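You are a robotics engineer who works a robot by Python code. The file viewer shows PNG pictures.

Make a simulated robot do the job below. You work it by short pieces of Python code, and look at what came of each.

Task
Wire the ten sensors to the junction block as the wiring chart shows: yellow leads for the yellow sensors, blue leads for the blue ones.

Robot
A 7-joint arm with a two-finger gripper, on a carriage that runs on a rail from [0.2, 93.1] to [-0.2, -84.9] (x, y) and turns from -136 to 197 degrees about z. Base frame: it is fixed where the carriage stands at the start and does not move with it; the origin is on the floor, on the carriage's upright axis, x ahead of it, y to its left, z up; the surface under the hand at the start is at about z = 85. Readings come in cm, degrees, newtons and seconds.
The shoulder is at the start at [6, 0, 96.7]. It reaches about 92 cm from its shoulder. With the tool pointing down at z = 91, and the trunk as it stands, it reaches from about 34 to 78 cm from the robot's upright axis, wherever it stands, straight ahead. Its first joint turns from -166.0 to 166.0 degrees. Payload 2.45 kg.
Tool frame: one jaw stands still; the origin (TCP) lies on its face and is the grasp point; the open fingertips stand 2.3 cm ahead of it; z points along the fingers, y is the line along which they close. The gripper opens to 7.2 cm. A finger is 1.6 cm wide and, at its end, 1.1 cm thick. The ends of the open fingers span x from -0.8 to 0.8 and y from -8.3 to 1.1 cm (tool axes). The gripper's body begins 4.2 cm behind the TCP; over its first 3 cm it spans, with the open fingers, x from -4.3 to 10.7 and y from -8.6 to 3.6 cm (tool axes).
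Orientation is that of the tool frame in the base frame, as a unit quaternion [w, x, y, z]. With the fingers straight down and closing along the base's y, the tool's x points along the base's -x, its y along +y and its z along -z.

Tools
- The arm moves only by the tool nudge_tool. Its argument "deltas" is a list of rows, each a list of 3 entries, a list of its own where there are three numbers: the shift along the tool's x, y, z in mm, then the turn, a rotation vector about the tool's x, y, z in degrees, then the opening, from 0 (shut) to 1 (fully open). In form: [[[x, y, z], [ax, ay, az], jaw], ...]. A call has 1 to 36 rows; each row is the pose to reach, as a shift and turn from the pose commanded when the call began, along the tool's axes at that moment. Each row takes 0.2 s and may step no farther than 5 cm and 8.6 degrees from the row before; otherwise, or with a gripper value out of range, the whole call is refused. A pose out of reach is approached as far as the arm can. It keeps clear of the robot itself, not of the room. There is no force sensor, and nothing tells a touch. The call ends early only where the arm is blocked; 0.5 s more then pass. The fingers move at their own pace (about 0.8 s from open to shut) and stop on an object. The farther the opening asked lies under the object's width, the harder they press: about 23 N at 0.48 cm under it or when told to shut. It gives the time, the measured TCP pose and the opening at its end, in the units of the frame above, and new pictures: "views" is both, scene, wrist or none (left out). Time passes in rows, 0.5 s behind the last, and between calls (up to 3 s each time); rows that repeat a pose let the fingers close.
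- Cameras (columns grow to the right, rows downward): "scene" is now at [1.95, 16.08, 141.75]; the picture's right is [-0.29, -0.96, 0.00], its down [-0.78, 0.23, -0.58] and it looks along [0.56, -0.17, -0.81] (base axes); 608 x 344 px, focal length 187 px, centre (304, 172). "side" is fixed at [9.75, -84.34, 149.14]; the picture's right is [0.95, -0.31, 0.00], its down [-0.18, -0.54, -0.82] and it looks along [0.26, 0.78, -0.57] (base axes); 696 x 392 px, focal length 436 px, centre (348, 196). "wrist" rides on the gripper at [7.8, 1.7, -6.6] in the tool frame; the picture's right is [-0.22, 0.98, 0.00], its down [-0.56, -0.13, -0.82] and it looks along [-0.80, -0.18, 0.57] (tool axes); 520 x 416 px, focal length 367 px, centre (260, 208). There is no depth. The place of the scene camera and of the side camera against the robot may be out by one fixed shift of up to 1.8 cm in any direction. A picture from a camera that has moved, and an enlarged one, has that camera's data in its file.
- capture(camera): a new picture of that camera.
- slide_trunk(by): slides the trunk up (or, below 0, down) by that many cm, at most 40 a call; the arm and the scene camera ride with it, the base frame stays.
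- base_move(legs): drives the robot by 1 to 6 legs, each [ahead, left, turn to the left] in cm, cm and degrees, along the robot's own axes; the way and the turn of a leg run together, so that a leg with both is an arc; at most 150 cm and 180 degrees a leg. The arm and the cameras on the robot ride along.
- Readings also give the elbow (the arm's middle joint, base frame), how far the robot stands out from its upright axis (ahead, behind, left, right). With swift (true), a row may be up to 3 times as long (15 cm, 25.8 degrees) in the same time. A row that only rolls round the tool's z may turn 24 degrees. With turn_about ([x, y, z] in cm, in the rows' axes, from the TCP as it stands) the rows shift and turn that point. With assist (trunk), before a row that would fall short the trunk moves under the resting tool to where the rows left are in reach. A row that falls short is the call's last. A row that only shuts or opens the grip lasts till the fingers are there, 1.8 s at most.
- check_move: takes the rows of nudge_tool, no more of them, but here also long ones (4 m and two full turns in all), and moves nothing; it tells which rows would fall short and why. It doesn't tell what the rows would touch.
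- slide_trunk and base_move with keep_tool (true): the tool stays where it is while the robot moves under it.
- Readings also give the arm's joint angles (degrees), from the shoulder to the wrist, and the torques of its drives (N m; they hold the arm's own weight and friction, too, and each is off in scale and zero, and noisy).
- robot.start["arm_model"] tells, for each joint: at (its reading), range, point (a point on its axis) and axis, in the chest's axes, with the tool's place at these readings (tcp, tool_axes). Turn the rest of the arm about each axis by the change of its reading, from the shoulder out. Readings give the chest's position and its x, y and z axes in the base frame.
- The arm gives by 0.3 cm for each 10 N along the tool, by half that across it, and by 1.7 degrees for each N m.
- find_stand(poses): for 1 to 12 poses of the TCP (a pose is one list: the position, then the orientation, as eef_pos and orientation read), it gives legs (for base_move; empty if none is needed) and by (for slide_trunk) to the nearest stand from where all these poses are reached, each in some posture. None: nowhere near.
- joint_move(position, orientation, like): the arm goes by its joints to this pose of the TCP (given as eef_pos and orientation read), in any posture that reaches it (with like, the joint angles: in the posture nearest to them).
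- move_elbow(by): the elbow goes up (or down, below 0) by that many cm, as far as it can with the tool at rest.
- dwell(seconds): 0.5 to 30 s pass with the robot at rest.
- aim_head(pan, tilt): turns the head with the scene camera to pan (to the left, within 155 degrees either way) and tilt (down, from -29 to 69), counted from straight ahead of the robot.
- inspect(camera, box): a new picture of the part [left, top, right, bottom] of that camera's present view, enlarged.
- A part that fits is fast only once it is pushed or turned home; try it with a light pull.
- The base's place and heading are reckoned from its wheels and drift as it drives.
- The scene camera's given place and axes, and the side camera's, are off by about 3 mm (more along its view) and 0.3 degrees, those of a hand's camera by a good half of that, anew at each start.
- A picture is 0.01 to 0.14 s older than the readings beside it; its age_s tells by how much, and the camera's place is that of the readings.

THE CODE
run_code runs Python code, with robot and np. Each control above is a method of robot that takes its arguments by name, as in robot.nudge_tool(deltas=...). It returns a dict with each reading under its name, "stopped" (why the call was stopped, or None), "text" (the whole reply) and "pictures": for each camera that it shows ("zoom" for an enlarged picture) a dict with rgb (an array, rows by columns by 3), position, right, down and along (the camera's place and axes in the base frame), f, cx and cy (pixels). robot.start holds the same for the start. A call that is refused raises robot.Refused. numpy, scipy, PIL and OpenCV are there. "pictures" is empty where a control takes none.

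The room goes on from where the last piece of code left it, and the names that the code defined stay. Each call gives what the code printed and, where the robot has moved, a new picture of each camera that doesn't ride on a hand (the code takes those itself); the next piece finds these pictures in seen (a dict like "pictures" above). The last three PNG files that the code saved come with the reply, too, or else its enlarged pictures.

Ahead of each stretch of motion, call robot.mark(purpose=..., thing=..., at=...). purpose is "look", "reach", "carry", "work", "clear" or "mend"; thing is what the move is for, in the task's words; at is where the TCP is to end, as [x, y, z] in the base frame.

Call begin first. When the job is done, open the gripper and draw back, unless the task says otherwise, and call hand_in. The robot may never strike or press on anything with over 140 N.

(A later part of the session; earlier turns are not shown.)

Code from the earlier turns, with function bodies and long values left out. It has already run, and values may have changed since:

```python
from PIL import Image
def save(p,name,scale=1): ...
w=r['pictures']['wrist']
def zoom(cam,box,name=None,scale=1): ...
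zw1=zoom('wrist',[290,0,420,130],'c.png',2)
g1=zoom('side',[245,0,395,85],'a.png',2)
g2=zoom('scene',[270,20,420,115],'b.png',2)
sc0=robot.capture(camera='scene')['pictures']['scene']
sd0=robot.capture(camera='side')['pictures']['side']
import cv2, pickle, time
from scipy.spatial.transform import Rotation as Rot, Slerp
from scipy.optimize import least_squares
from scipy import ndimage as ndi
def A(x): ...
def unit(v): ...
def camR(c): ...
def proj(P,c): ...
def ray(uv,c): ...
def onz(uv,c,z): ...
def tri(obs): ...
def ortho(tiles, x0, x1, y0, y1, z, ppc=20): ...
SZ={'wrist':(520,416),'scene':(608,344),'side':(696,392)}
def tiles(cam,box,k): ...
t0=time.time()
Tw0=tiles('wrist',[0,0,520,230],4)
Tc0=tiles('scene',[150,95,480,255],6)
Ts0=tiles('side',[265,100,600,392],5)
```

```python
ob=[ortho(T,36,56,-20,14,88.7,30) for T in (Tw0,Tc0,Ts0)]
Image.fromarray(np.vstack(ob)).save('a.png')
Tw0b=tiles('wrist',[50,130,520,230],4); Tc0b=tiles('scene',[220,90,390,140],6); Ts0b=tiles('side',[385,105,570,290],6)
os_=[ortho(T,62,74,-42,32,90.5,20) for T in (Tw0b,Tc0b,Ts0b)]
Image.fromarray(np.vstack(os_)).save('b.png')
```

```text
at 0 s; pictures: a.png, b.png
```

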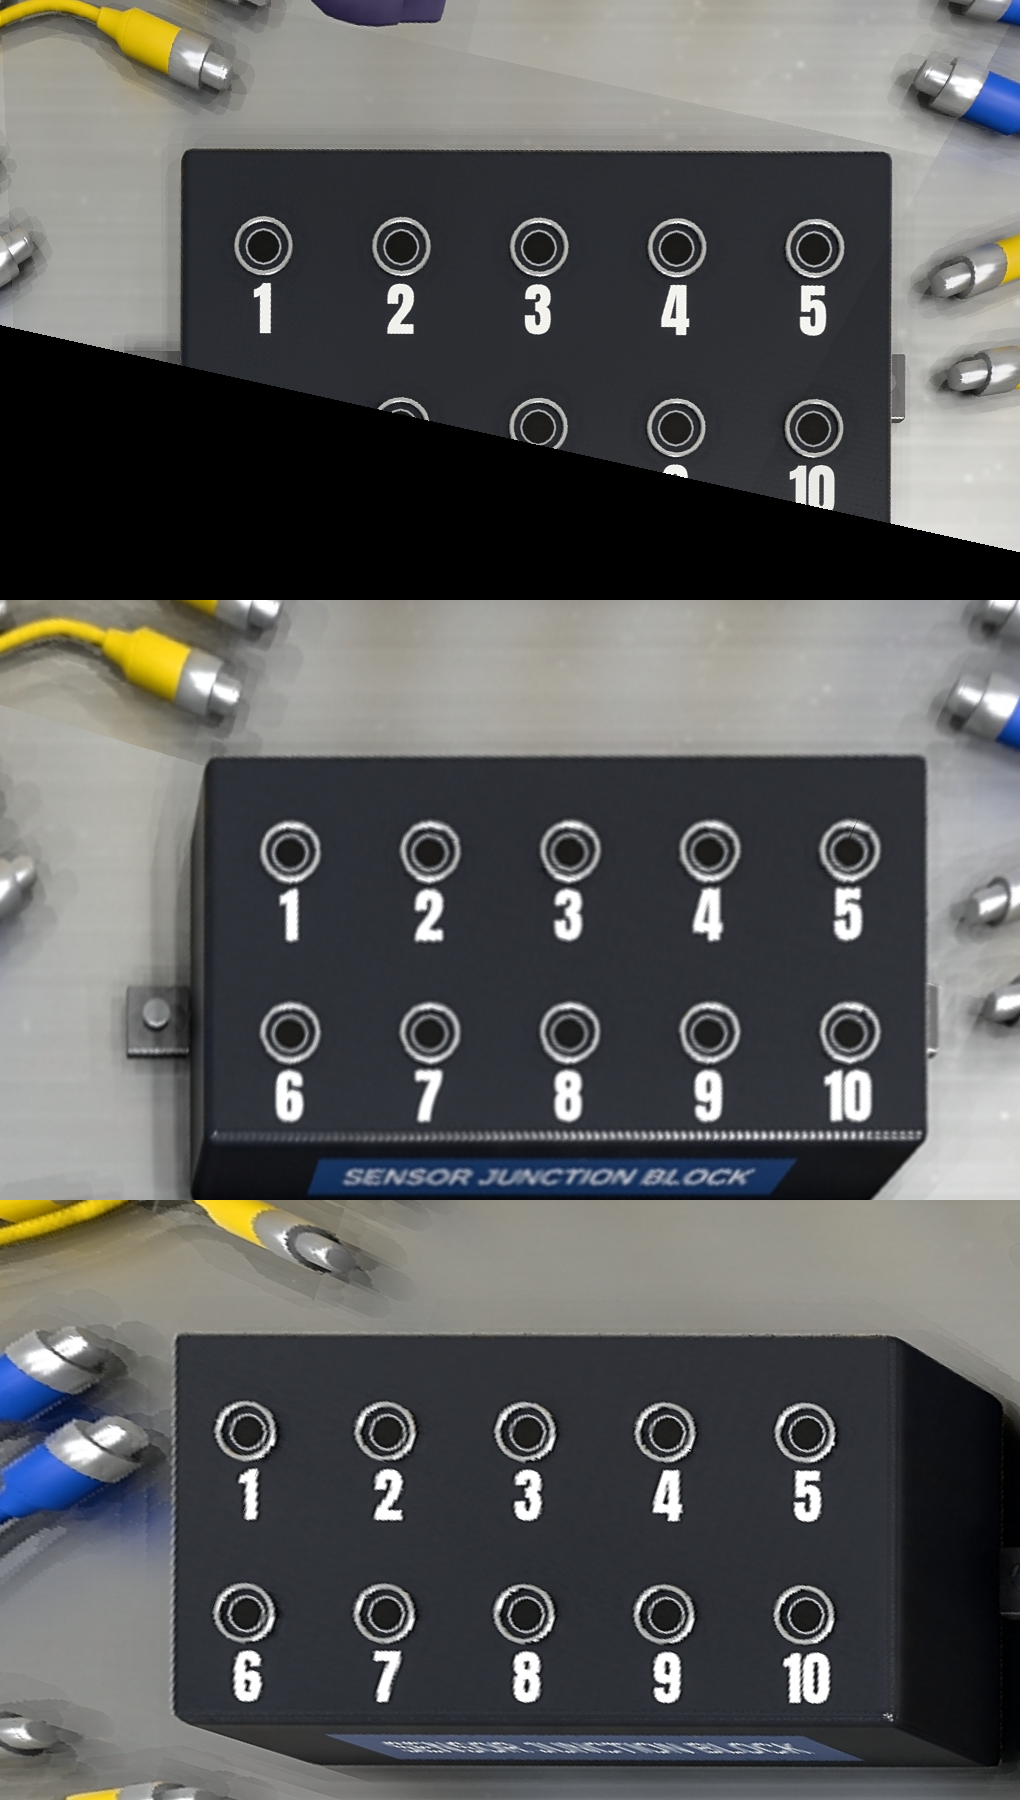

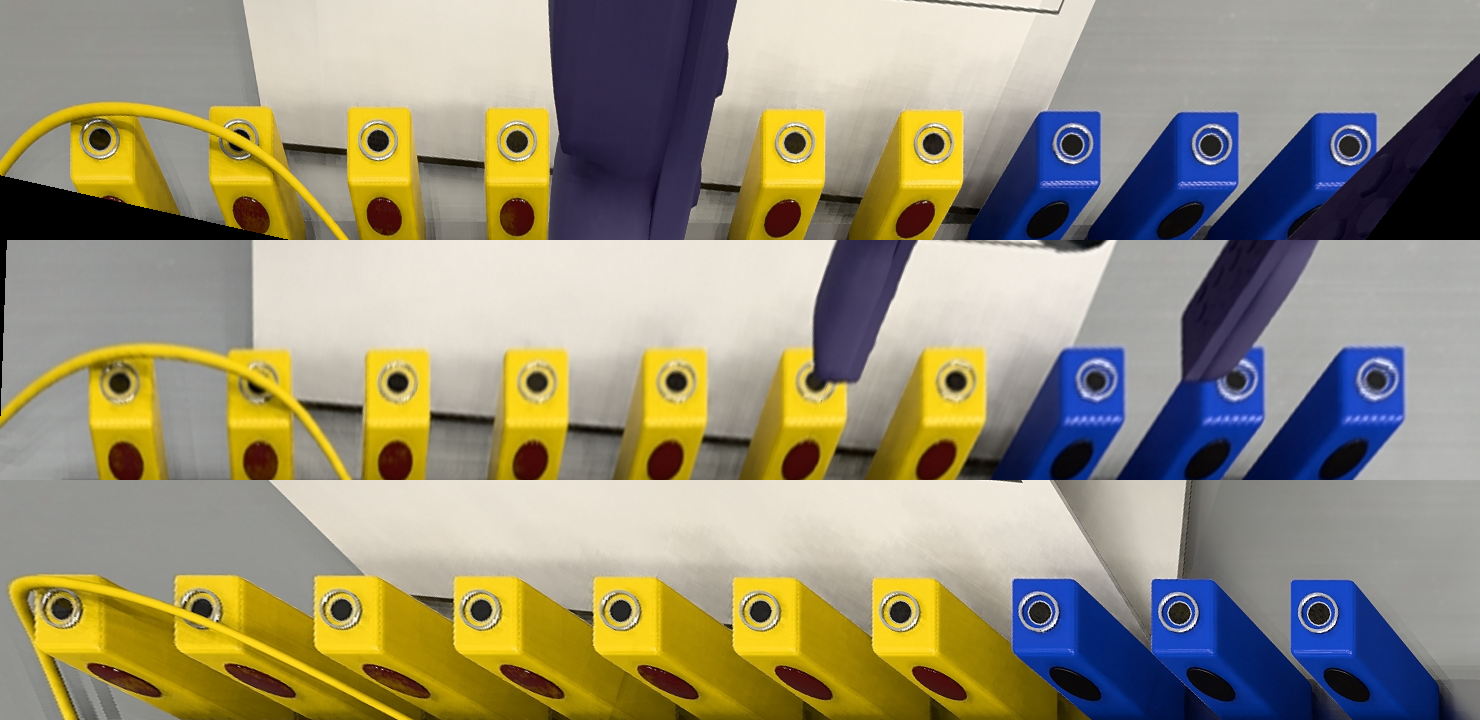

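```python
def disc(img,u,v,r):
    # centre of dark disc near (u,v): fit
    g=img.astype(float).sum(2)/3
    u0,v0=int(round(u)),int(round(v)); R=int(r*1.9)
    sub=g[v0-R:v0+R+1,u0-R:u0+R+1]
    c=np.median(sub[R-2:R+3,R-2:R+3])
    yy,xx=np.mgrid[-R:R+1,-R:R+1]
    ring=sub[(np.hypot(xx,yy)>r*0.8)&(np.hypot(xx,yy)<r*1.35)]
    th=c+(np.percentile(ring,70)-c)*0.35
    lab,n=ndi.label(sub<th); m=lab==lab[R,R]
    m=ndi.binary_opening(m,iterations=3)
    lab,n=ndi.label(m); m=lab==lab[R,R]
    return u0+xx[m].mean()+.5, v0+yy[m].mean()+.5, np.sqrt(m.sum()/np.pi)
gB=[[(263,246),(401,246),(538,247),(676,247),(813,248),None,None,None,(675,427),(813,428)],
    [(290+139.6*i,252+j*181) for j in range(2) for i in range(5)],
    [(247+139.6*i-j,232+j*181) for j in range(2) for i in range(5)]]
gS=[[(100,139),None,(378,141),(516,142),None,(793,143),(932,144),(1071,145),(1209,145),(1348,146)],
    [(119,143),None,(397,143),(537,143),(676,142),None,(955,142),(1095,141),None,(1374,141)],
    [None,None,(342,129),(481,130),(621,130),(760,131),(900,131),(1039,132),(1179,133),(1319,133)]]
base_c=[w,sc0,sd0]
OBS=[]
for k in range(3):
    for i,g in enumerate(gB[k]):
        if g is None: continue
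        u,v,r=disc(ob[k],g[0],g[1],15); P=A([56-v/30,14-u/30,88.7]); OBS.append((k,'B',i,P,r/30))
    for i,g in enumerate(gS[k]):
        if g is None: continue
        u,v,r=disc(os_[k],g[0],g[1],10); P=A([74-v/20,32-u/20,90.5]); OBS.append((k,'S',i,P,r/20))
for o in OBS: print(o[:3],o[3].round(2),round(o[4],2))
# fingertips
Rt0=Rot.from_quat([0,1,0,0]).as_matrix(); p0=A(robot.start['eef_pos'])
from PIL import ImageDraw
def fingerbox(gap):
    E=[]
    for y0,y1 in ((0,1.1),(-gap-1.1,-gap)):
        c=[[x,y,z] for x in(-.8,.8) for y in (y0,y1) for z in (-4.2,2.3)]
        for i in range(8):
            for j in range(i):
                if bin(i^j).count('1')==1: E.append((c[i],c[j]))
    return A(E)
def overlay(c,segs,name=None,s=2,col=(255,0,0),im=None):
    if im is None:
        im=Image.fromarray(c['rgb']); im=im.resize((int(im.width*s),int(im.height*s)),Image.LANCZOS)
    d=ImageDraw.Draw(im)
    for a,b in segs:
        u=proj(A([a,b]),c)*s; d.line([tuple(u[0]),tuple(u[1])],fill=col,width=1)
    if name: im.save(name)
    return im
segs=fingerbox(7.22)@Rt0.T+p0
f1=zoom('side',[270,25,386,90]); f2=zoom('scene',[290,62,391,119])
overlay(f1,segs,'a.png'); overlay(f2,segs,'b.png'); overlay(w,segs,'c.png')
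```

```text
(0, 'B', 0) [47.78  5.21 88.7 ] 0.51
(0, 'B', 1) [47.76  0.62 88.7 ] 0.5
(0, 'B', 2) [47.73 -3.97 88.7 ] 0.5
(0, 'B', 3) [47.71 -8.55 88.7 ] 0.51
(0, 'B', 4) [ 47.69 -13.14  88.7 ] 0.5
(0, 'B', 8) [41.72 -8.53 88.7 ] 0.51
(0, 'B', 9) [ 41.7  -13.11  88.7 ] 0.51
(0, 'S', 0) [67.03 27.   90.5 ] 0.52
(0, 'S', 2) [66.95 13.08 90.5 ] 0.52
(0, 'S', 3) [66.92  6.14 90.5 ] 0.52
(0, 'S', 5) [66.84 -7.74 90.5 ] 0.52
(0, 'S', 6) [ 66.8  -14.68  90.5 ] 0.52
(0, 'S', 7) [ 66.75 -21.61  90.5 ] 0.5
(0, 'S', 8) [ 66.72 -28.54  90.5 ] 0.5
(0, 'S', 9) [ 66.68 -35.47  90.5 ] 0.5
(1, 'B', 0) [47.57  4.33 88.7 ] 0.47
(1, 'B', 1) [47.58 -0.32 88.7 ] 0.46
(1, 'B', 2) [47.59 -4.98 88.7 ] 0.46
(1, 'B', 3) [47.6  -9.64 88.7 ] 0.46
(1, 'B', 4) [ 47.6 -14.3  88.7] 0.46
(1, 'B', 5) [41.54  4.33 88.7 ] 0.47
(1, 'B', 6) [41.55 -0.32 88.7 ] 0.47
(1, 'B', 7) [41.55 -4.97 88.7 ] 0.47
(1, 'B', 8) [41.55 -9.63 88.7 ] 0.47
(1, 'B', 9) [ 41.55 -14.3   88.7 ] 0.47
(1, 'S', 0) [66.85 26.   90.5 ] 0.49
(1, 'S', 2) [66.86 12.11 90.5 ] 0.49
(1, 'S', 3) [66.88  5.14 90.5 ] 0.49
(1, 'S', 4) [66.91 -1.82 90.5 ] 0.48
(1, 'S', 6) [ 66.92 -15.81  90.5 ] 0.48
(1, 'S', 7) [ 66.94 -22.79  90.5 ] 0.45
(1, 'S', 9) [ 66.99 -36.82  90.5 ] 0.45
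(2, 'B', 0) [48.27  5.73 88.7 ] 0.49
(2, 'B', 1) [48.25  1.07 88.7 ] 0.49
(2, 'B', 2) [48.23 -3.59 88.7 ] 0.49
(2, 'B', 3) [48.21 -8.26 88.7 ] 0.5
(2, 'B', 4) [ 48.2 -12.9  88.7] 0.51
(2, 'B', 5) [42.21  5.78 88.7 ] 0.49
(2, 'B', 6) [42.19  1.12 88.7 ] 0.5
(2, 'B', 7) [42.18 -3.54 88.7 ] 0.5
(2, 'B', 8) [42.15 -8.21 88.7 ] 0.5
(2, 'B', 9) [ 42.14 -12.87  88.7 ] 0.51
(2, 'S', 2) [67.51 14.92 90.5 ] 0.52
(2, 'S', 3) [67.48  7.94 90.5 ] 0.52
(2, 'S', 4) [67.46  0.96 90.5 ] 0.52
(2, 'S', 5) [67.42 -6.03 90.5 ] 0.53
(2, 'S', 6) [ 67.38 -13.03  90.5 ] 0.53
(2, 'S', 7) [ 67.36 -20.    90.5 ] 0.51
(2, 'S', 8) [ 67.33 -26.98  90.5 ] 0.51
(2, 'S', 9) [ 67.31 -33.96  90.5 ] 0.52
at 0 s; pictures: a.png, b.png, c.png
```

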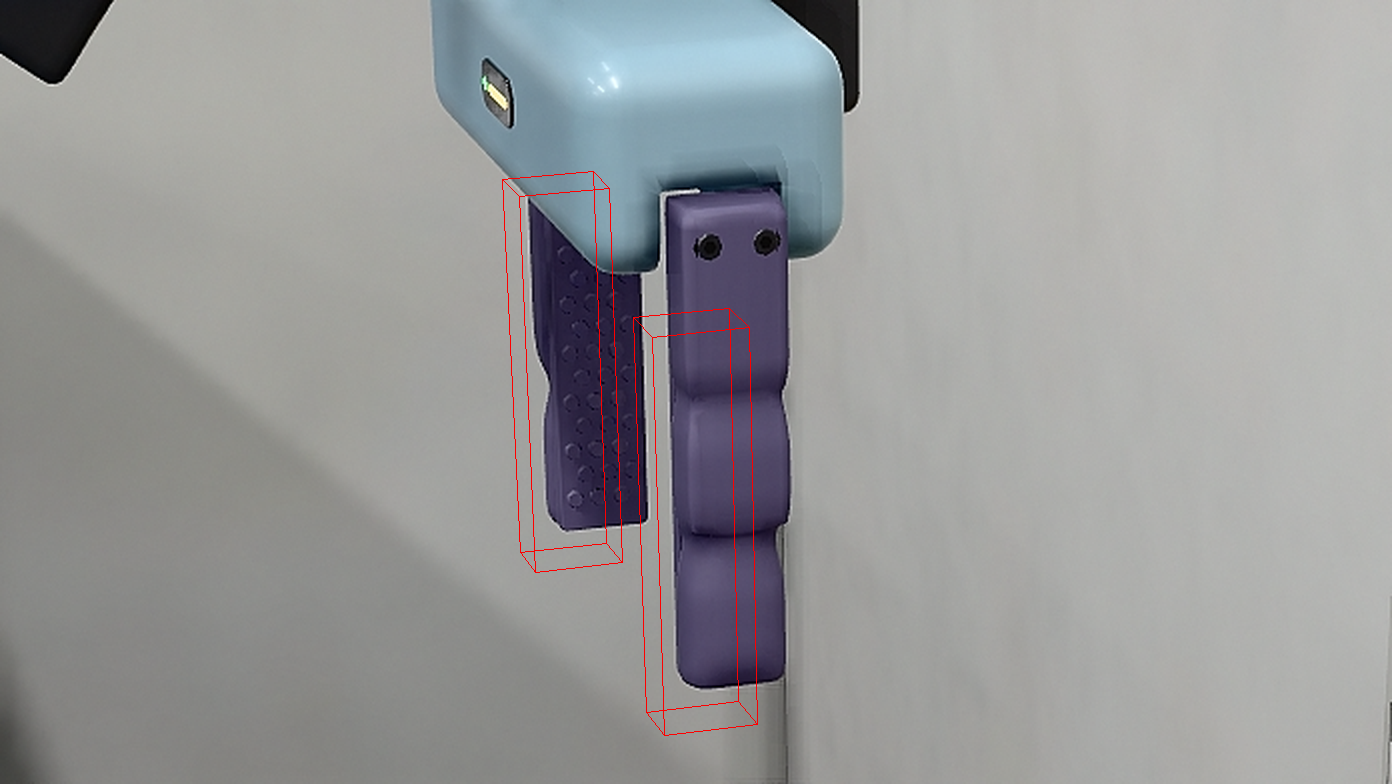

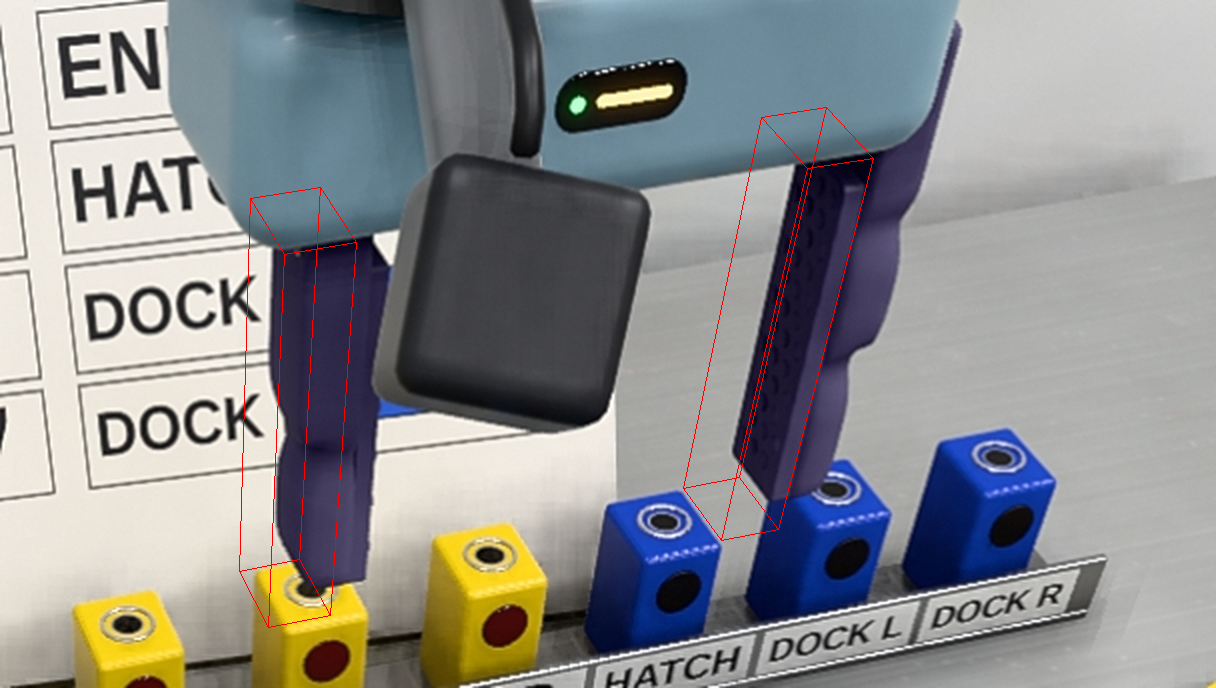

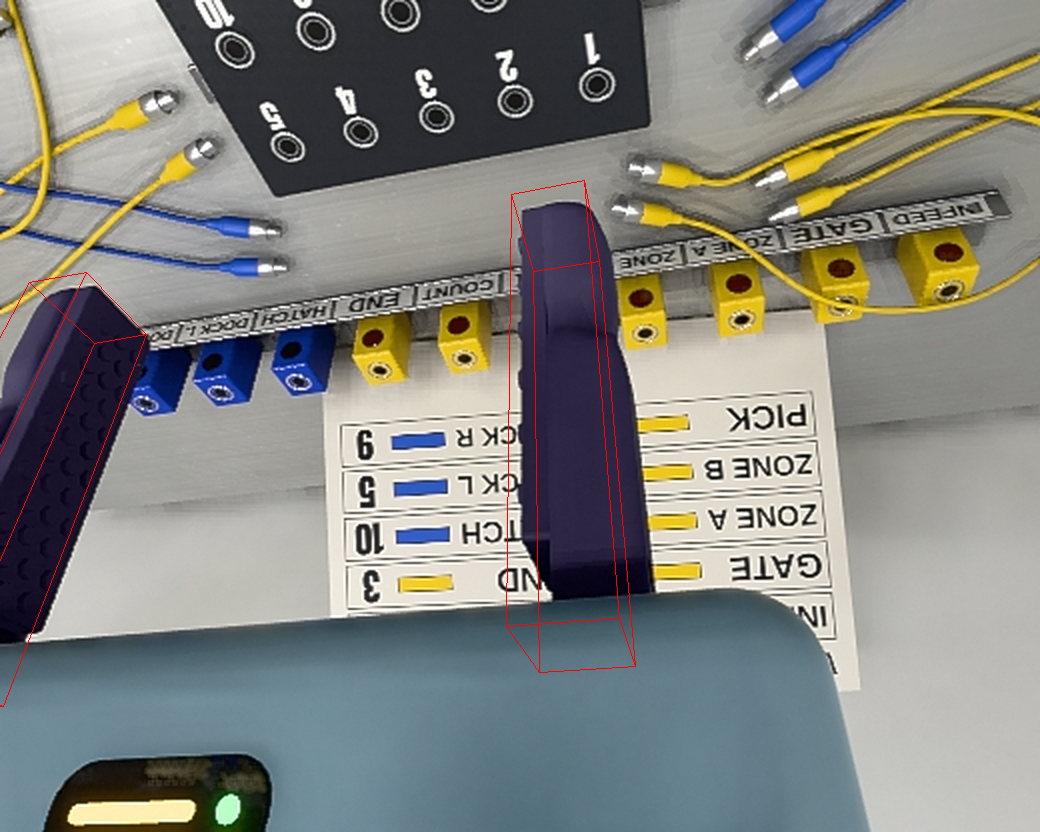

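```python
def adj(c,d):
    c2=dict(c); R=Rot.from_rotvec(np.radians(d[3:6])).as_matrix()@camR(c)
    c2['position']=c['position']+d[:3]; c2['right'],c2['down'],c2['along']=R.T; return c2
FP=[(2,f1,(566/2,530/2),(0.76,0,2.3)),(2,f1,(648/2,521/2),(-0.76,0,2.3)),
    (1,f2,(364/2,580/2),(0.76,0,2.3)),(1,f2,(772/2,499/2),(0.76,-7.22,2.3)),(1,f2,(734/2,453/2),(-0.76,-7.22,2.3))]
def sockets(m):
    bx,by,bz,bth,bp,br,sx,sy,sz,sth,sp=m
    Rb=Rot.from_euler('z',bth,degrees=True).as_matrix(); Rs=Rot.from_euler('z',sth,degrees=True).as_matrix()
    B=A([A([bx,by,bz])+Rb@A([br*(0.5-j),(2-i)*bp,0]) for j in range(2) for i in range(5)])
    S=A([A([sx,sy,sz])+Rs@A([0,(4.5-i)*sp,0]) for i in range(10)])
    return {'B':B,'S':S}
UV=[(k,t,i,proj(P,base_c[k])) for k,t,i,P,r in OBS]
def res(x):
    d=x[:18].reshape(3,6); K=sockets(x[18:29]); sh=x[29:32]; r=[]
    cs=[adj(base_c[k],d[k]) for k in range(3)]
    for k,t,i,uv in UV: r+=list((proj(K[t][i],cs[k])-uv)/0.12)
    for k,c,uv,pt in FP:
        r+=list((proj(Rt0@A(pt)+p0,adj(c,d[k]))-uv)/2.5)
    r+=list(d[0,:3]/0.12)+list(d[0,3:]/0.15)
    for k in(1,2): r+=list((d[k,:3]-sh)/0.3)+list(d[k,3:]/0.3)
    r+=list(sh/1.2)
    return A(r)
x0=np.r_[np.zeros(18),44.7,-4,88.7,0,4.6,6,66.8,-4,90.5,0,7,0,0,0]
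sol=least_squares(res,x0); x=sol.x; sd=np.sqrt(np.diag(np.linalg.inv(sol.jac.T@sol.jac)))
np.set_printoptions(precision=3,suppress=True,linewidth=160)
print(sol.cost*2,len(sol.fun)); print(x[:18].reshape(3,6)); print(x[18:29]); print(sd[18:29]); print(x[29:])
DC={'wrist':x[:6],'scene':x[6:12],'side':x[12:18]}; K=sockets(x[18:29]); print(K)
print(sol.fun[len(UV)*2:])
```

```text
13.725044510636348 131
[[-0.187 -0.005 -0.034 -0.095  0.137  0.078]
 [ 0.159  0.488 -0.908  0.222 -0.314  0.026]
 [-0.272  0.712 -0.916 -0.056 -0.118  0.058]]
[44.482 -3.998 88.618 -0.137  4.591  5.988 65.635 -4.049 91.212 -0.133  6.785]
[0.1   0.066 0.141 0.116 0.018 0.026 0.17  0.089 0.147 0.113 0.027]
[-0.055  0.582 -0.885]
{'B': array([[ 47.498,   5.177,  88.618],
       [ 47.487,   0.586,  88.618],
       [ 47.476,  -4.005,  88.618],
       [ 47.465,  -8.597,  88.618],
       [ 47.454, -13.188,  88.618],
       [ 41.51 ,   5.192,  88.618],
       [ 41.499,   0.6  ,  88.618],
       [ 41.488,  -3.991,  88.618],
       [ 41.477,  -8.582,  88.618],
       [ 41.466, -13.174,  88.618]]), 'S': array([[ 65.705,  26.484,  91.212],
       [ 65.69 ,  19.699,  91.212],
       [ 65.674,  12.914,  91.212],
       [ 65.658,   6.129,  91.212],
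       [ 65.643,  -0.657,  91.212],
       [ 65.627,  -7.442,  91.212],
       [ 65.611, -14.227,  91.212],
       [ 65.595, -21.012,  91.212],
       [ 65.58 , -27.797,  91.212],
       [ 65.564, -34.582,  91.212]])}
[-0.71  -0.032 -0.382  0.002  1.488 -0.291 -0.643  0.612 -0.607 -0.123 -1.559 -0.04  -0.285 -0.636  0.915  0.517  0.712 -0.312 -0.079  0.74  -1.047  0.086
 -0.724  0.434 -0.105 -0.185 -0.393  0.194 -0.046  0.485 -0.737]
at 0 s; pictures: none, as the robot has not moved
```

```python
Twa=[adj(c,DC['wrist']) for c in Tw0+Tw0b]; Tca=[adj(c,DC['scene']) for c in Tc0+Tc0b]; Tsa=[adj(c,DC['side']) for c in Ts0+Ts0b]
def grid(im,x0,x1,y0,y1,ppc,step=5):
    im=Image.fromarray(im); d=ImageDraw.Draw(im)
    for X in range(int(np.ceil(x0/step))*step,int(x1)+1,step):
        d.text((1,(x1-X)*ppc-5),str(X),fill=(255,0,0))
        for Y in range(int(np.ceil(y0/step))*step,int(y1)+1,step):
            u,v=(y1-Y)*ppc,(x1-X)*ppc; d.line([u-3,v,u+3,v],fill=(255,0,0)); d.line([u,v-3,u,v+3],fill=(255,0,0))
    for Y in range(int(np.ceil(y0/step))*step,int(y1)+1,step): d.text(((y1-Y)*ppc-5,1),str(Y),fill=(255,0,0))
    return im
# plug-axis height from colour overlap of scene/side/wrist
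def cmask(im):
    f=im.astype(float); return np.clip((f.max(2)-f.min(2))/80-0.4,0,1)
for z in np.arange(84.8,86.3,0.15):
    a,b,c=[cmask(ortho(T,48,61,5,24,z,15)) for T in (Twa,Tca,Tsa)]
    d,e=[cmask(ortho(T,26,40,-30,24,z,15)) for T in (Tca,Tsa)]
    print(round(z,2),(b*c).sum().round(),(a*c).sum().round(),(d*e).sum().round())
grid(ortho(Twa,48,64,4,26,85.7,60),48,64,4,26,60,1).save('a.png')
```

```text
84.8 3569.0 3577.0 6226.0
84.95 4093.0 4075.0 6891.0
85.1 4693.0 4646.0 7734.0
85.25 5381.0 5280.0 8690.0
85.4 6091.0 5907.0 9585.0
85.55 6735.0 6453.0 10293.0
85.7 7198.0 6816.0 10786.0
85.85 7399.0 6958.0 11073.0
86.0 7373.0 6868.0 11161.0
86.15 7158.0 6595.0 11039.0
at 0 s; pictures: a.png
```

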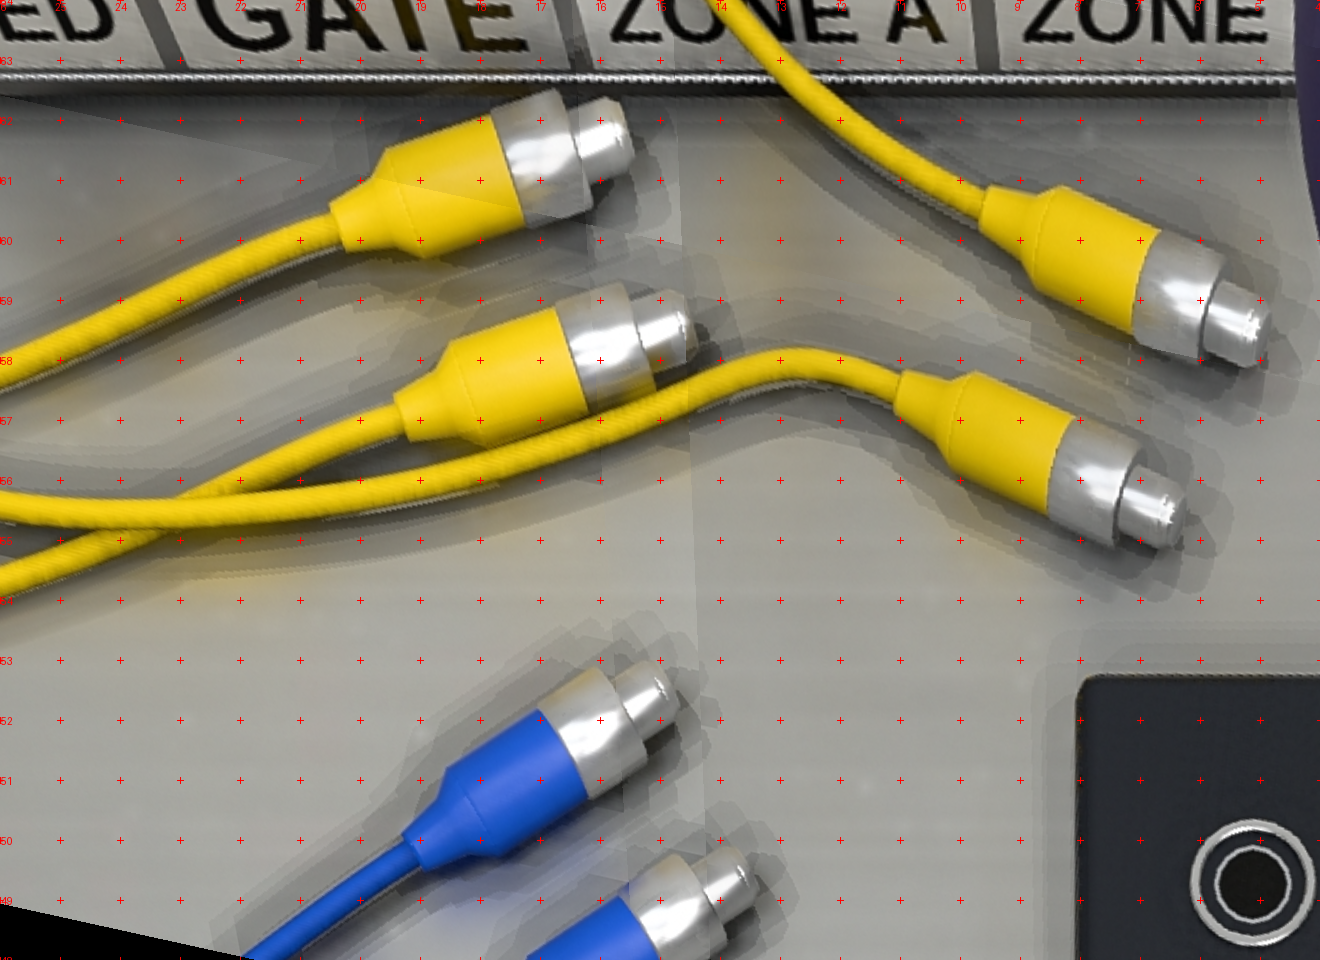

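```python
z=zoom('scene',[155,190,256,247],'a.png',2)
z=zoom('side',[265,105,381,170],'b.png',2)
z=zoom('side',[390,255,506,320],'c.png',2)
```

```text
at 0 s; pictures: a.png, b.png, c.png
```

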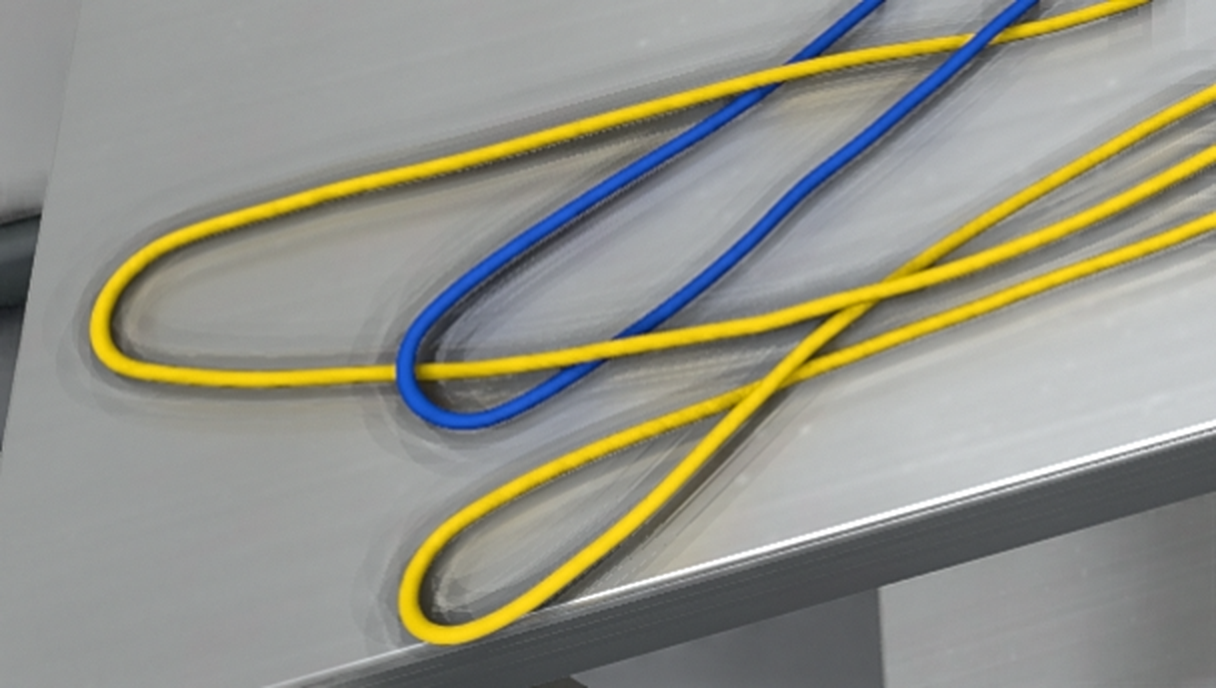

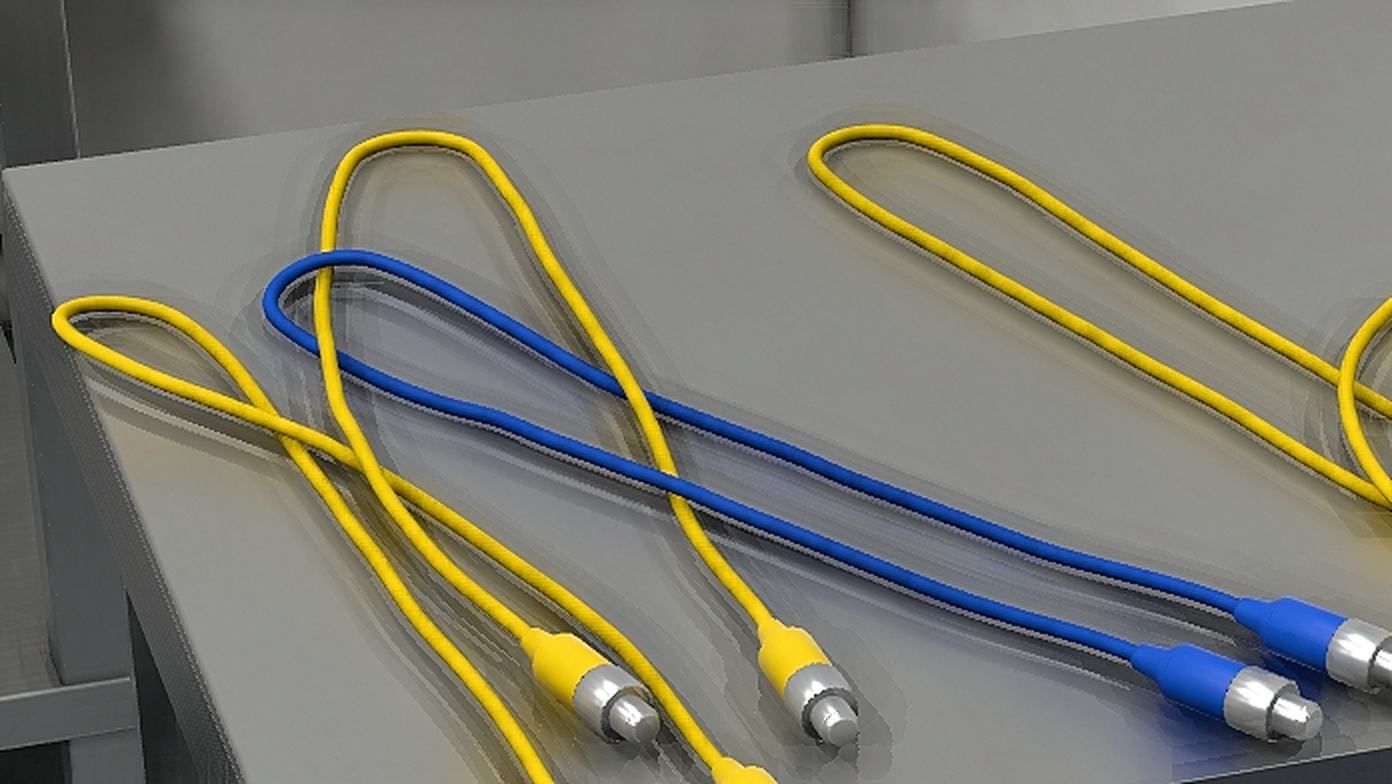

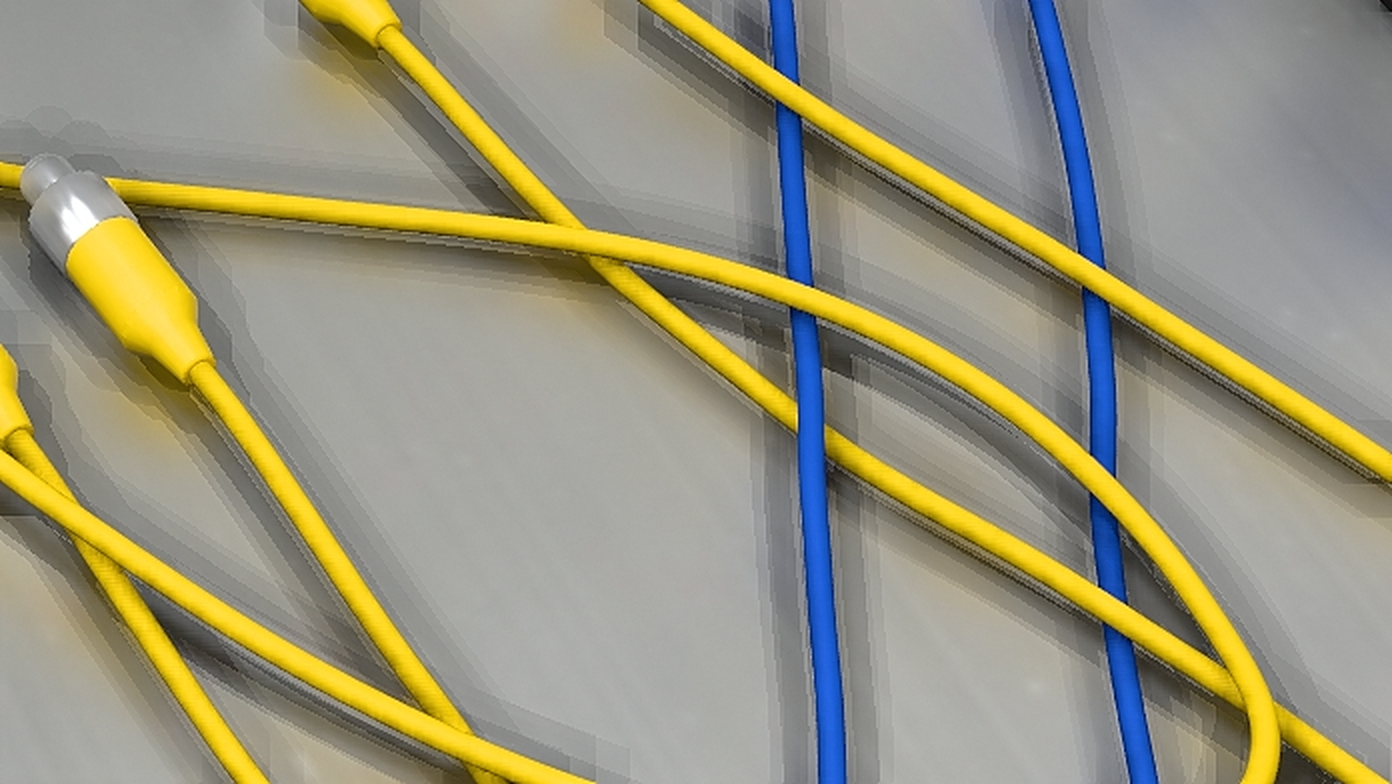

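```python
SH=dict(rb=0.72,lb=1.75,l2=2.2,r2=0.47,l3=2.9,r3=0.36,rc=0.75,lc=1.2,rp=0.47,lp=2.2)
def score(rgb,col):
    f=rgb.astype(np.float32)
    if col=='y': return np.clip((np.minimum(f[...,0],f[...,1]*1.3)-f[...,2])/(f[...,0]+25),0,1)
    return np.clip((np.minimum(f[...,2]-f[...,0],(f[...,1]-f[...,0])*4+10))/(f[...,2]+25),0,1)
def frame(a,v):
    e1=unit(v-a*(v@a)); e2=np.cross(a,e1); return e1,e2
def sil(p,a,c,s,r,drds,sg):
    v=c['position']-(p+a*s); e1,e2=frame(a,v); vp=v@e1; va=v@a
    cs=(r+drds*va)/vp
    cs=np.clip(cs,-0.99,0.99); n=e1*cs+sg*e2*np.sqrt(1-cs*cs)
    return p+a*s+n*r, n-a*drds
def contour(p,a,c,sh):
    P=[];N=[];kind=[]
    for sg in(1,-1):
        for t in np.linspace(.06,.94,12):
            q,n=sil(p,a,c,-sh['lb']*t,sh['rb'],0,sg);P.append(q);N.append(n);kind.append(0)
        for t in(.3,.5,.7):
            q,n=sil(p,a,c,-(sh['lb']+(sh['l2']-sh['lb'])*t),sh['rb']+(sh['r2']-sh['rb'])*t,(sh['rb']-sh['r2'])/(sh['l2']-sh['lb']),sg);P.append(q);N.append(n);kind.append(1)
        for t in(.2,.4,.6,.8):
            q,n=sil(p,a,c,-(sh['l2']+(sh['l3']-sh['l2'])*t),sh['r2']+(sh['r3']-sh['r2'])*t,(sh['r2']-sh['r3'])/(sh['l3']-sh['l2']),sg);P.append(q);N.append(n);kind.append(1)
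    e1,e2=frame(a,c['position']-p)
    rr=sh['rc'] if (c['position']-p)@a>0 else sh['rb']
    for th in np.radians(np.linspace(-65,65,14)):
        P.append(p+rr*(e1*np.cos(th)+e2*np.sin(th)));N.append(a);kind.append(2)
    return A(P),A(N),np.array(kind)
def sample(S,uv): return ndi.map_coordinates(S,[uv[...,1]-.5,uv[...,0]-.5],order=1,mode='nearest')
def edges(p,a,c,S,sh,rng):
    P,N,kind=contour(p,a,c,sh); uv=proj(P,c); n=proj(P+0.02*N,c)-uv; n/=np.linalg.norm(n,axis=1)[:,None]
    ppc=c['f']/((p-c['position'])@c['along']); t=np.arange(-rng*ppc,rng*ppc+.01,.25)
    prof=sample(S,uv[:,None,:]+t[None,:,None]*n[:,None,:])
    g=-ndi.gaussian_filter1d(prof,max(4,0.012*ppc*4),axis=1,order=1,mode='nearest')
    k=(g*np.exp(-.5*(t/(rng*ppc*.8))**2)).argmax(1)
    m=int(max(8,0.06*ppc*4)); ii=np.arange(len(k))
    st=prof[ii,np.clip(k-m,0,len(t)-1)]-prof[ii,np.clip(k+m,0,len(t)-1)]
    e=uv+t[k][:,None]*n; h,w_=S.shape
    ok=(st>0.22)&(e[:,0]>2)&(e[:,0]<w_-2)&(e[:,1]>2)&(e[:,1]<h-2)&(k>2)&(k<len(t)-3)
    return e,n,ok,ppc
def axis_he(h,e): h,e=np.radians([h,e]); return A([np.cos(h)*np.cos(e),np.sin(h)*np.cos(e),np.sin(e)])
def fitgen(x0,par,cams,col,prior,rngs=(0.5,0.3,0.15,0.12),sh=None):
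    x=A(x0); Ss=[score(c['rgb'],col) for c in cams]
    for rng in rngs:
        p,a,s=par(x); E=[edges(p,a,c,S,s,rng) for c,S in zip(cams,Ss)]
        def f(x):
            p,a,s=par(x); r=[]
            for c,(e,n,ok,ppc) in zip(cams,E):
                r.append((((proj(contour(p,a,c,s)[0],c)-e)*n).sum(1)/max(0.6,0.008*ppc))[ok])
            return np.concatenate(r+[prior(x)])
        so=least_squares(f,x,loss='soft_l1' if rng>0.2 else 'cauchy',f_scale=1.0,max_nfev=15); x=so.x
    return x,[int(e[2].sum()) for e in E],float(np.median(np.abs(so.fun)))
def plugsegs(p,a,c,sh=None):
    sh=sh or SH; prof=[(-sh['l3'],sh['r3']),(-sh['l2'],sh['r2']),(-sh['lb'],sh['rb']),(0,sh['rb']),(0.001,sh['rc']),(sh['lc'],sh['rc']),(sh['lc']+.001,sh['rp']),(sh['lp']-.15,sh['rp']),(sh['lp'],sh['rp']-.13)]
    e1,e2=frame(a,c['position']-p); G=[]
    for (s0,r0),(s1,r1) in zip(prof[:-1],prof[1:]):
        if s1-s0>0.01:
            for sg in(1,-1): G.append((sil(p,a,c,s0,r0,(r1-r0)/(s1-s0),sg)[0],sil(p,a,c,s1,r1,(r1-r0)/(s1-s0),sg)[0]))
    for s,r in (prof[0],prof[3],prof[5],prof[8]):
        th=np.radians(np.linspace(-90,90,13)); q=[p+a*s+r*(e1*np.cos(t)+e2*np.sin(t)) for t in th]; G+=list(zip(q[:-1],q[1:]))
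    return G
def best(T,p):
    sc=[min(*(proj(p,c)),c['rgb'].shape[1]-proj(p,c)[0],c['rgb'].shape[0]-proj(p,c)[1]) for c in T]; return T[int(np.argmax(sc))],max(sc)
def zoomat(cam,P,k=6,c0=None):
    c0=c0 or capt(cam); W,H=SZ[cam]; w_,h=int(np.ceil(W/k)),int(np.ceil(H/k)); u,v=proj(A(P),c0)
    l=int(np.clip(round(u-w_/2),0,W-w_)); t=int(np.clip(round(v-h/2),0,H-h))
    return adj_cam(cam,zoom(cam,[l,t,l+w_,t+h]))
DW_t=Rt0.T@DC['wrist'][:3]; DW_r=Rt0.T@DC['wrist'][3:]
Rc_t=Rt0.T@camR(w)   # camera axes in the tool frame
def adj_cam(cam,c):
    if cam!='wrist': return adj(c,DC[cam])
    Rt=camR(c)@Rc_t.T
    return adj(c,np.r_[Rt@DW_t,Rt@DW_r])
def capt(cam): return adj_cam(cam,robot.capture(camera=cam)['pictures'][cam])
grid(ortho(Tca,24,66,2,34,86,30),24,66,2,34,30,2).save('a.png')
grid(ortho(Tca,24,66,-40,-10,86,30),24,66,-40,-10,30,2).save('b.png')
```

```text
at 0 s; pictures: a.png, b.png
```

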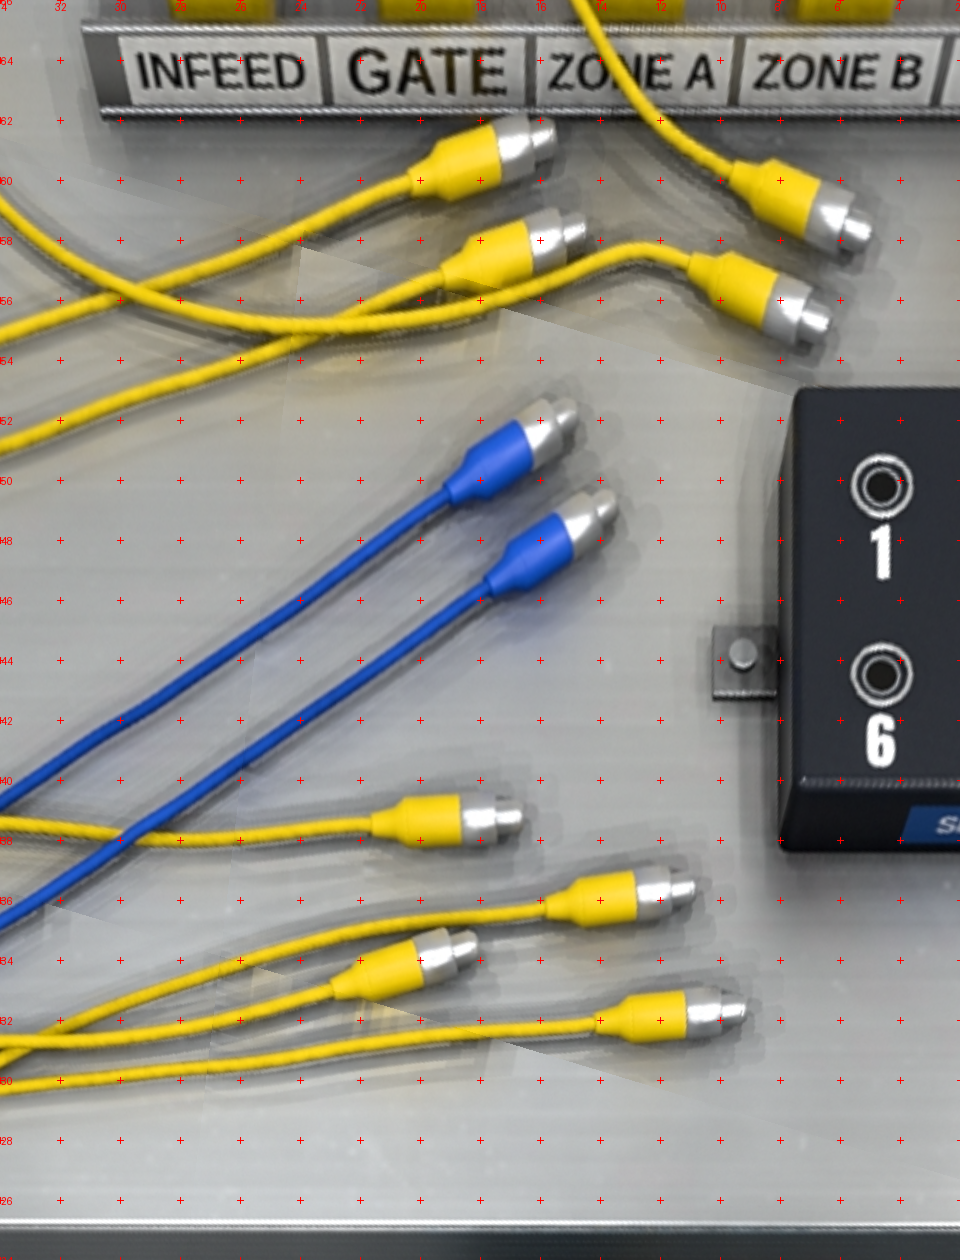

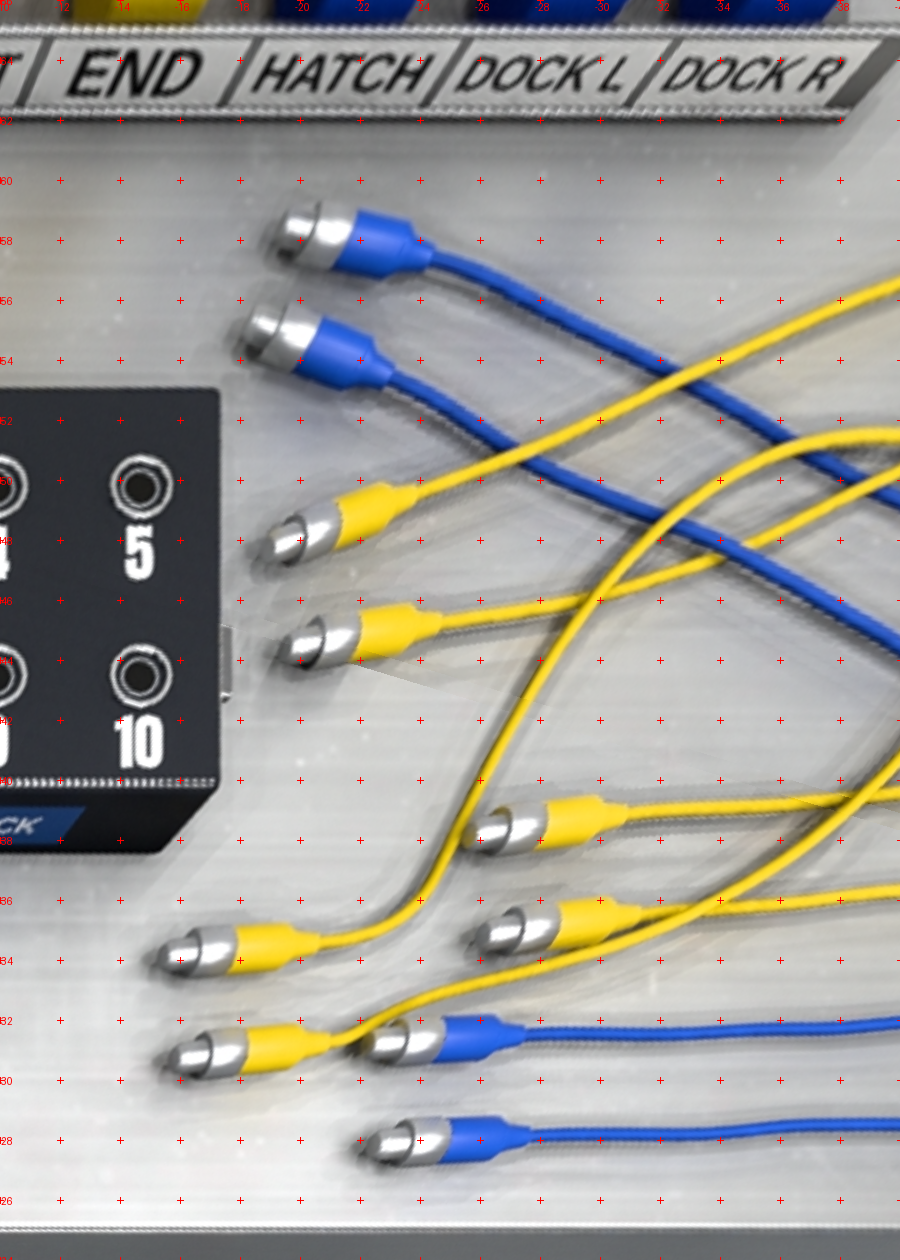

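```python
G0={'L1a':(59.1,7.0,-116,'y'),'L1b':(56.0,8.4,-116,'y'),'L2a':(60.9,17.5,-68,'y'),'L2b':(57.7,16.5,-70,'y'),'L3a':(51.1,16.6,-55,'b'),'L3b':(48.0,15.3,-55,'b'),
'L4a':(38.6,18.7,-88,'y'),'L4b':(33.9,20.1,-73,'y'),'L5a':(36.2,12.9,-82,'y'),'L5b':(32.2,11.2,-86,'y'),
'R3a':(58.0,-21.3,78,'b'),'R3b':(54.5,-20.1,70,'b'),'R2a':(48.6,-21.0,112,'y'),'R2b':(44.7,-21.6,100,'y'),'R4a':(38.4,-27.7,98,'y'),'R4b':(35.0,-28.2,98,'y'),
'R1a':(34.3,-17.5,97,'y'),'R1b':(30.9,-17.9,98,'y'),'R5a':(31.3,-24.4,95,'b'),'R5b':(27.9,-24.6,95,'b')}
cw,cc,cs=capt('wrist'),capt('scene'),capt('side')
def crop(c,p,a,size=260,span=7,segs=None):
    im=overlay(c,plugsegs(p,a,c) if segs is None else segs,s=2); u,v=proj(p-a*.4,c)*2; h=span/2*c['f']/((p-c['position'])@c['along'])*2
    return im.crop((int(u-h),int(v-h),int(u+h),int(v+h))).resize((size,size),Image.LANCZOS)
def sheet(ims,n,name):
    s=ims[0].size; S=Image.new('RGB',(s[0]*n,s[1]*int(np.ceil(len(ims)/n))))
    for i,m in enumerate(ims): S.paste(m,((i%n)*s[0],(i//n)*s[1]))
    S.save(name)
ims=[]; keys=['rb','lb','l2','r2','l3','r3']; sh0=A([SH[k] for k in keys]); VW={}
for n in ('L1a','L1b','L3a','R3a','R3b','R2a','R2b'):
    X,Y,H,col=G0[n]; p=A([X,Y,86.0]); cams=[zoomat('wrist',p,6,cw),zoomat('scene',p,6,cc),zoomat('side',p,6,cs)]; VW[n]=cams
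    x,nn,md=fitgen([X,Y,86,H,0],lambda x:(x[:3],axis_he(x[3],x[4]),SH),cams,col,lambda x:A([(x[2]-86)/.3,x[4]/3]))
    x,nn,md=fitgen(np.r_[x,sh0],lambda x:(x[:3],axis_he(x[3],x[4]),{**SH,**dict(zip(keys,x[5:]))}),cams,col,lambda x:np.r_[(x[2]-86)/.3,x[4]/3,(x[5:]-sh0)/.15],rngs=(.15,.12))
    print(n,x,nn,round(md,2))
    if n in('L1b','L3a','R2b'): ims+=[crop(c,x[:3],axis_he(x[3],x[4]),420) for c in cams]
sheet(ims,3,'a.png')
```

```text
L1a [  59.228    6.831   85.706 -113.613   -2.046    0.721    1.764    2.258    0.442    2.973    0.328] [49, 52, 44] 0.28
L1b [  56.178    8.244   85.704 -113.715   -1.638    0.718    1.764    2.211    0.466    2.939    0.323] [48, 50, 44] 0.21
L3a [ 51.451  16.636  85.675 -55.802  -0.641   0.705   1.76    2.237   0.442   2.872   0.329] [41, 52, 39] 0.2
R3a [ 58.297 -21.551  85.725  77.067  -0.162   0.707   1.803   2.246   0.441   2.893   0.335] [52, 52, 52] 0.19
R3b [ 54.783 -20.355  85.729  67.736  -0.146   0.704   1.824   2.213   0.441   2.923   0.328] [52, 52, 49] 0.22
R2a [ 48.611 -21.028  85.719 109.656  -1.892   0.708   1.817   2.23    0.434   2.95    0.318] [50, 48, 42] 0.23
R2b [ 44.917 -21.718  85.733  98.337  -1.803   0.705   1.803   2.23    0.434   3.006   0.308] [50, 49, 47] 0.28
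at 0 s; pictures: a.png
```

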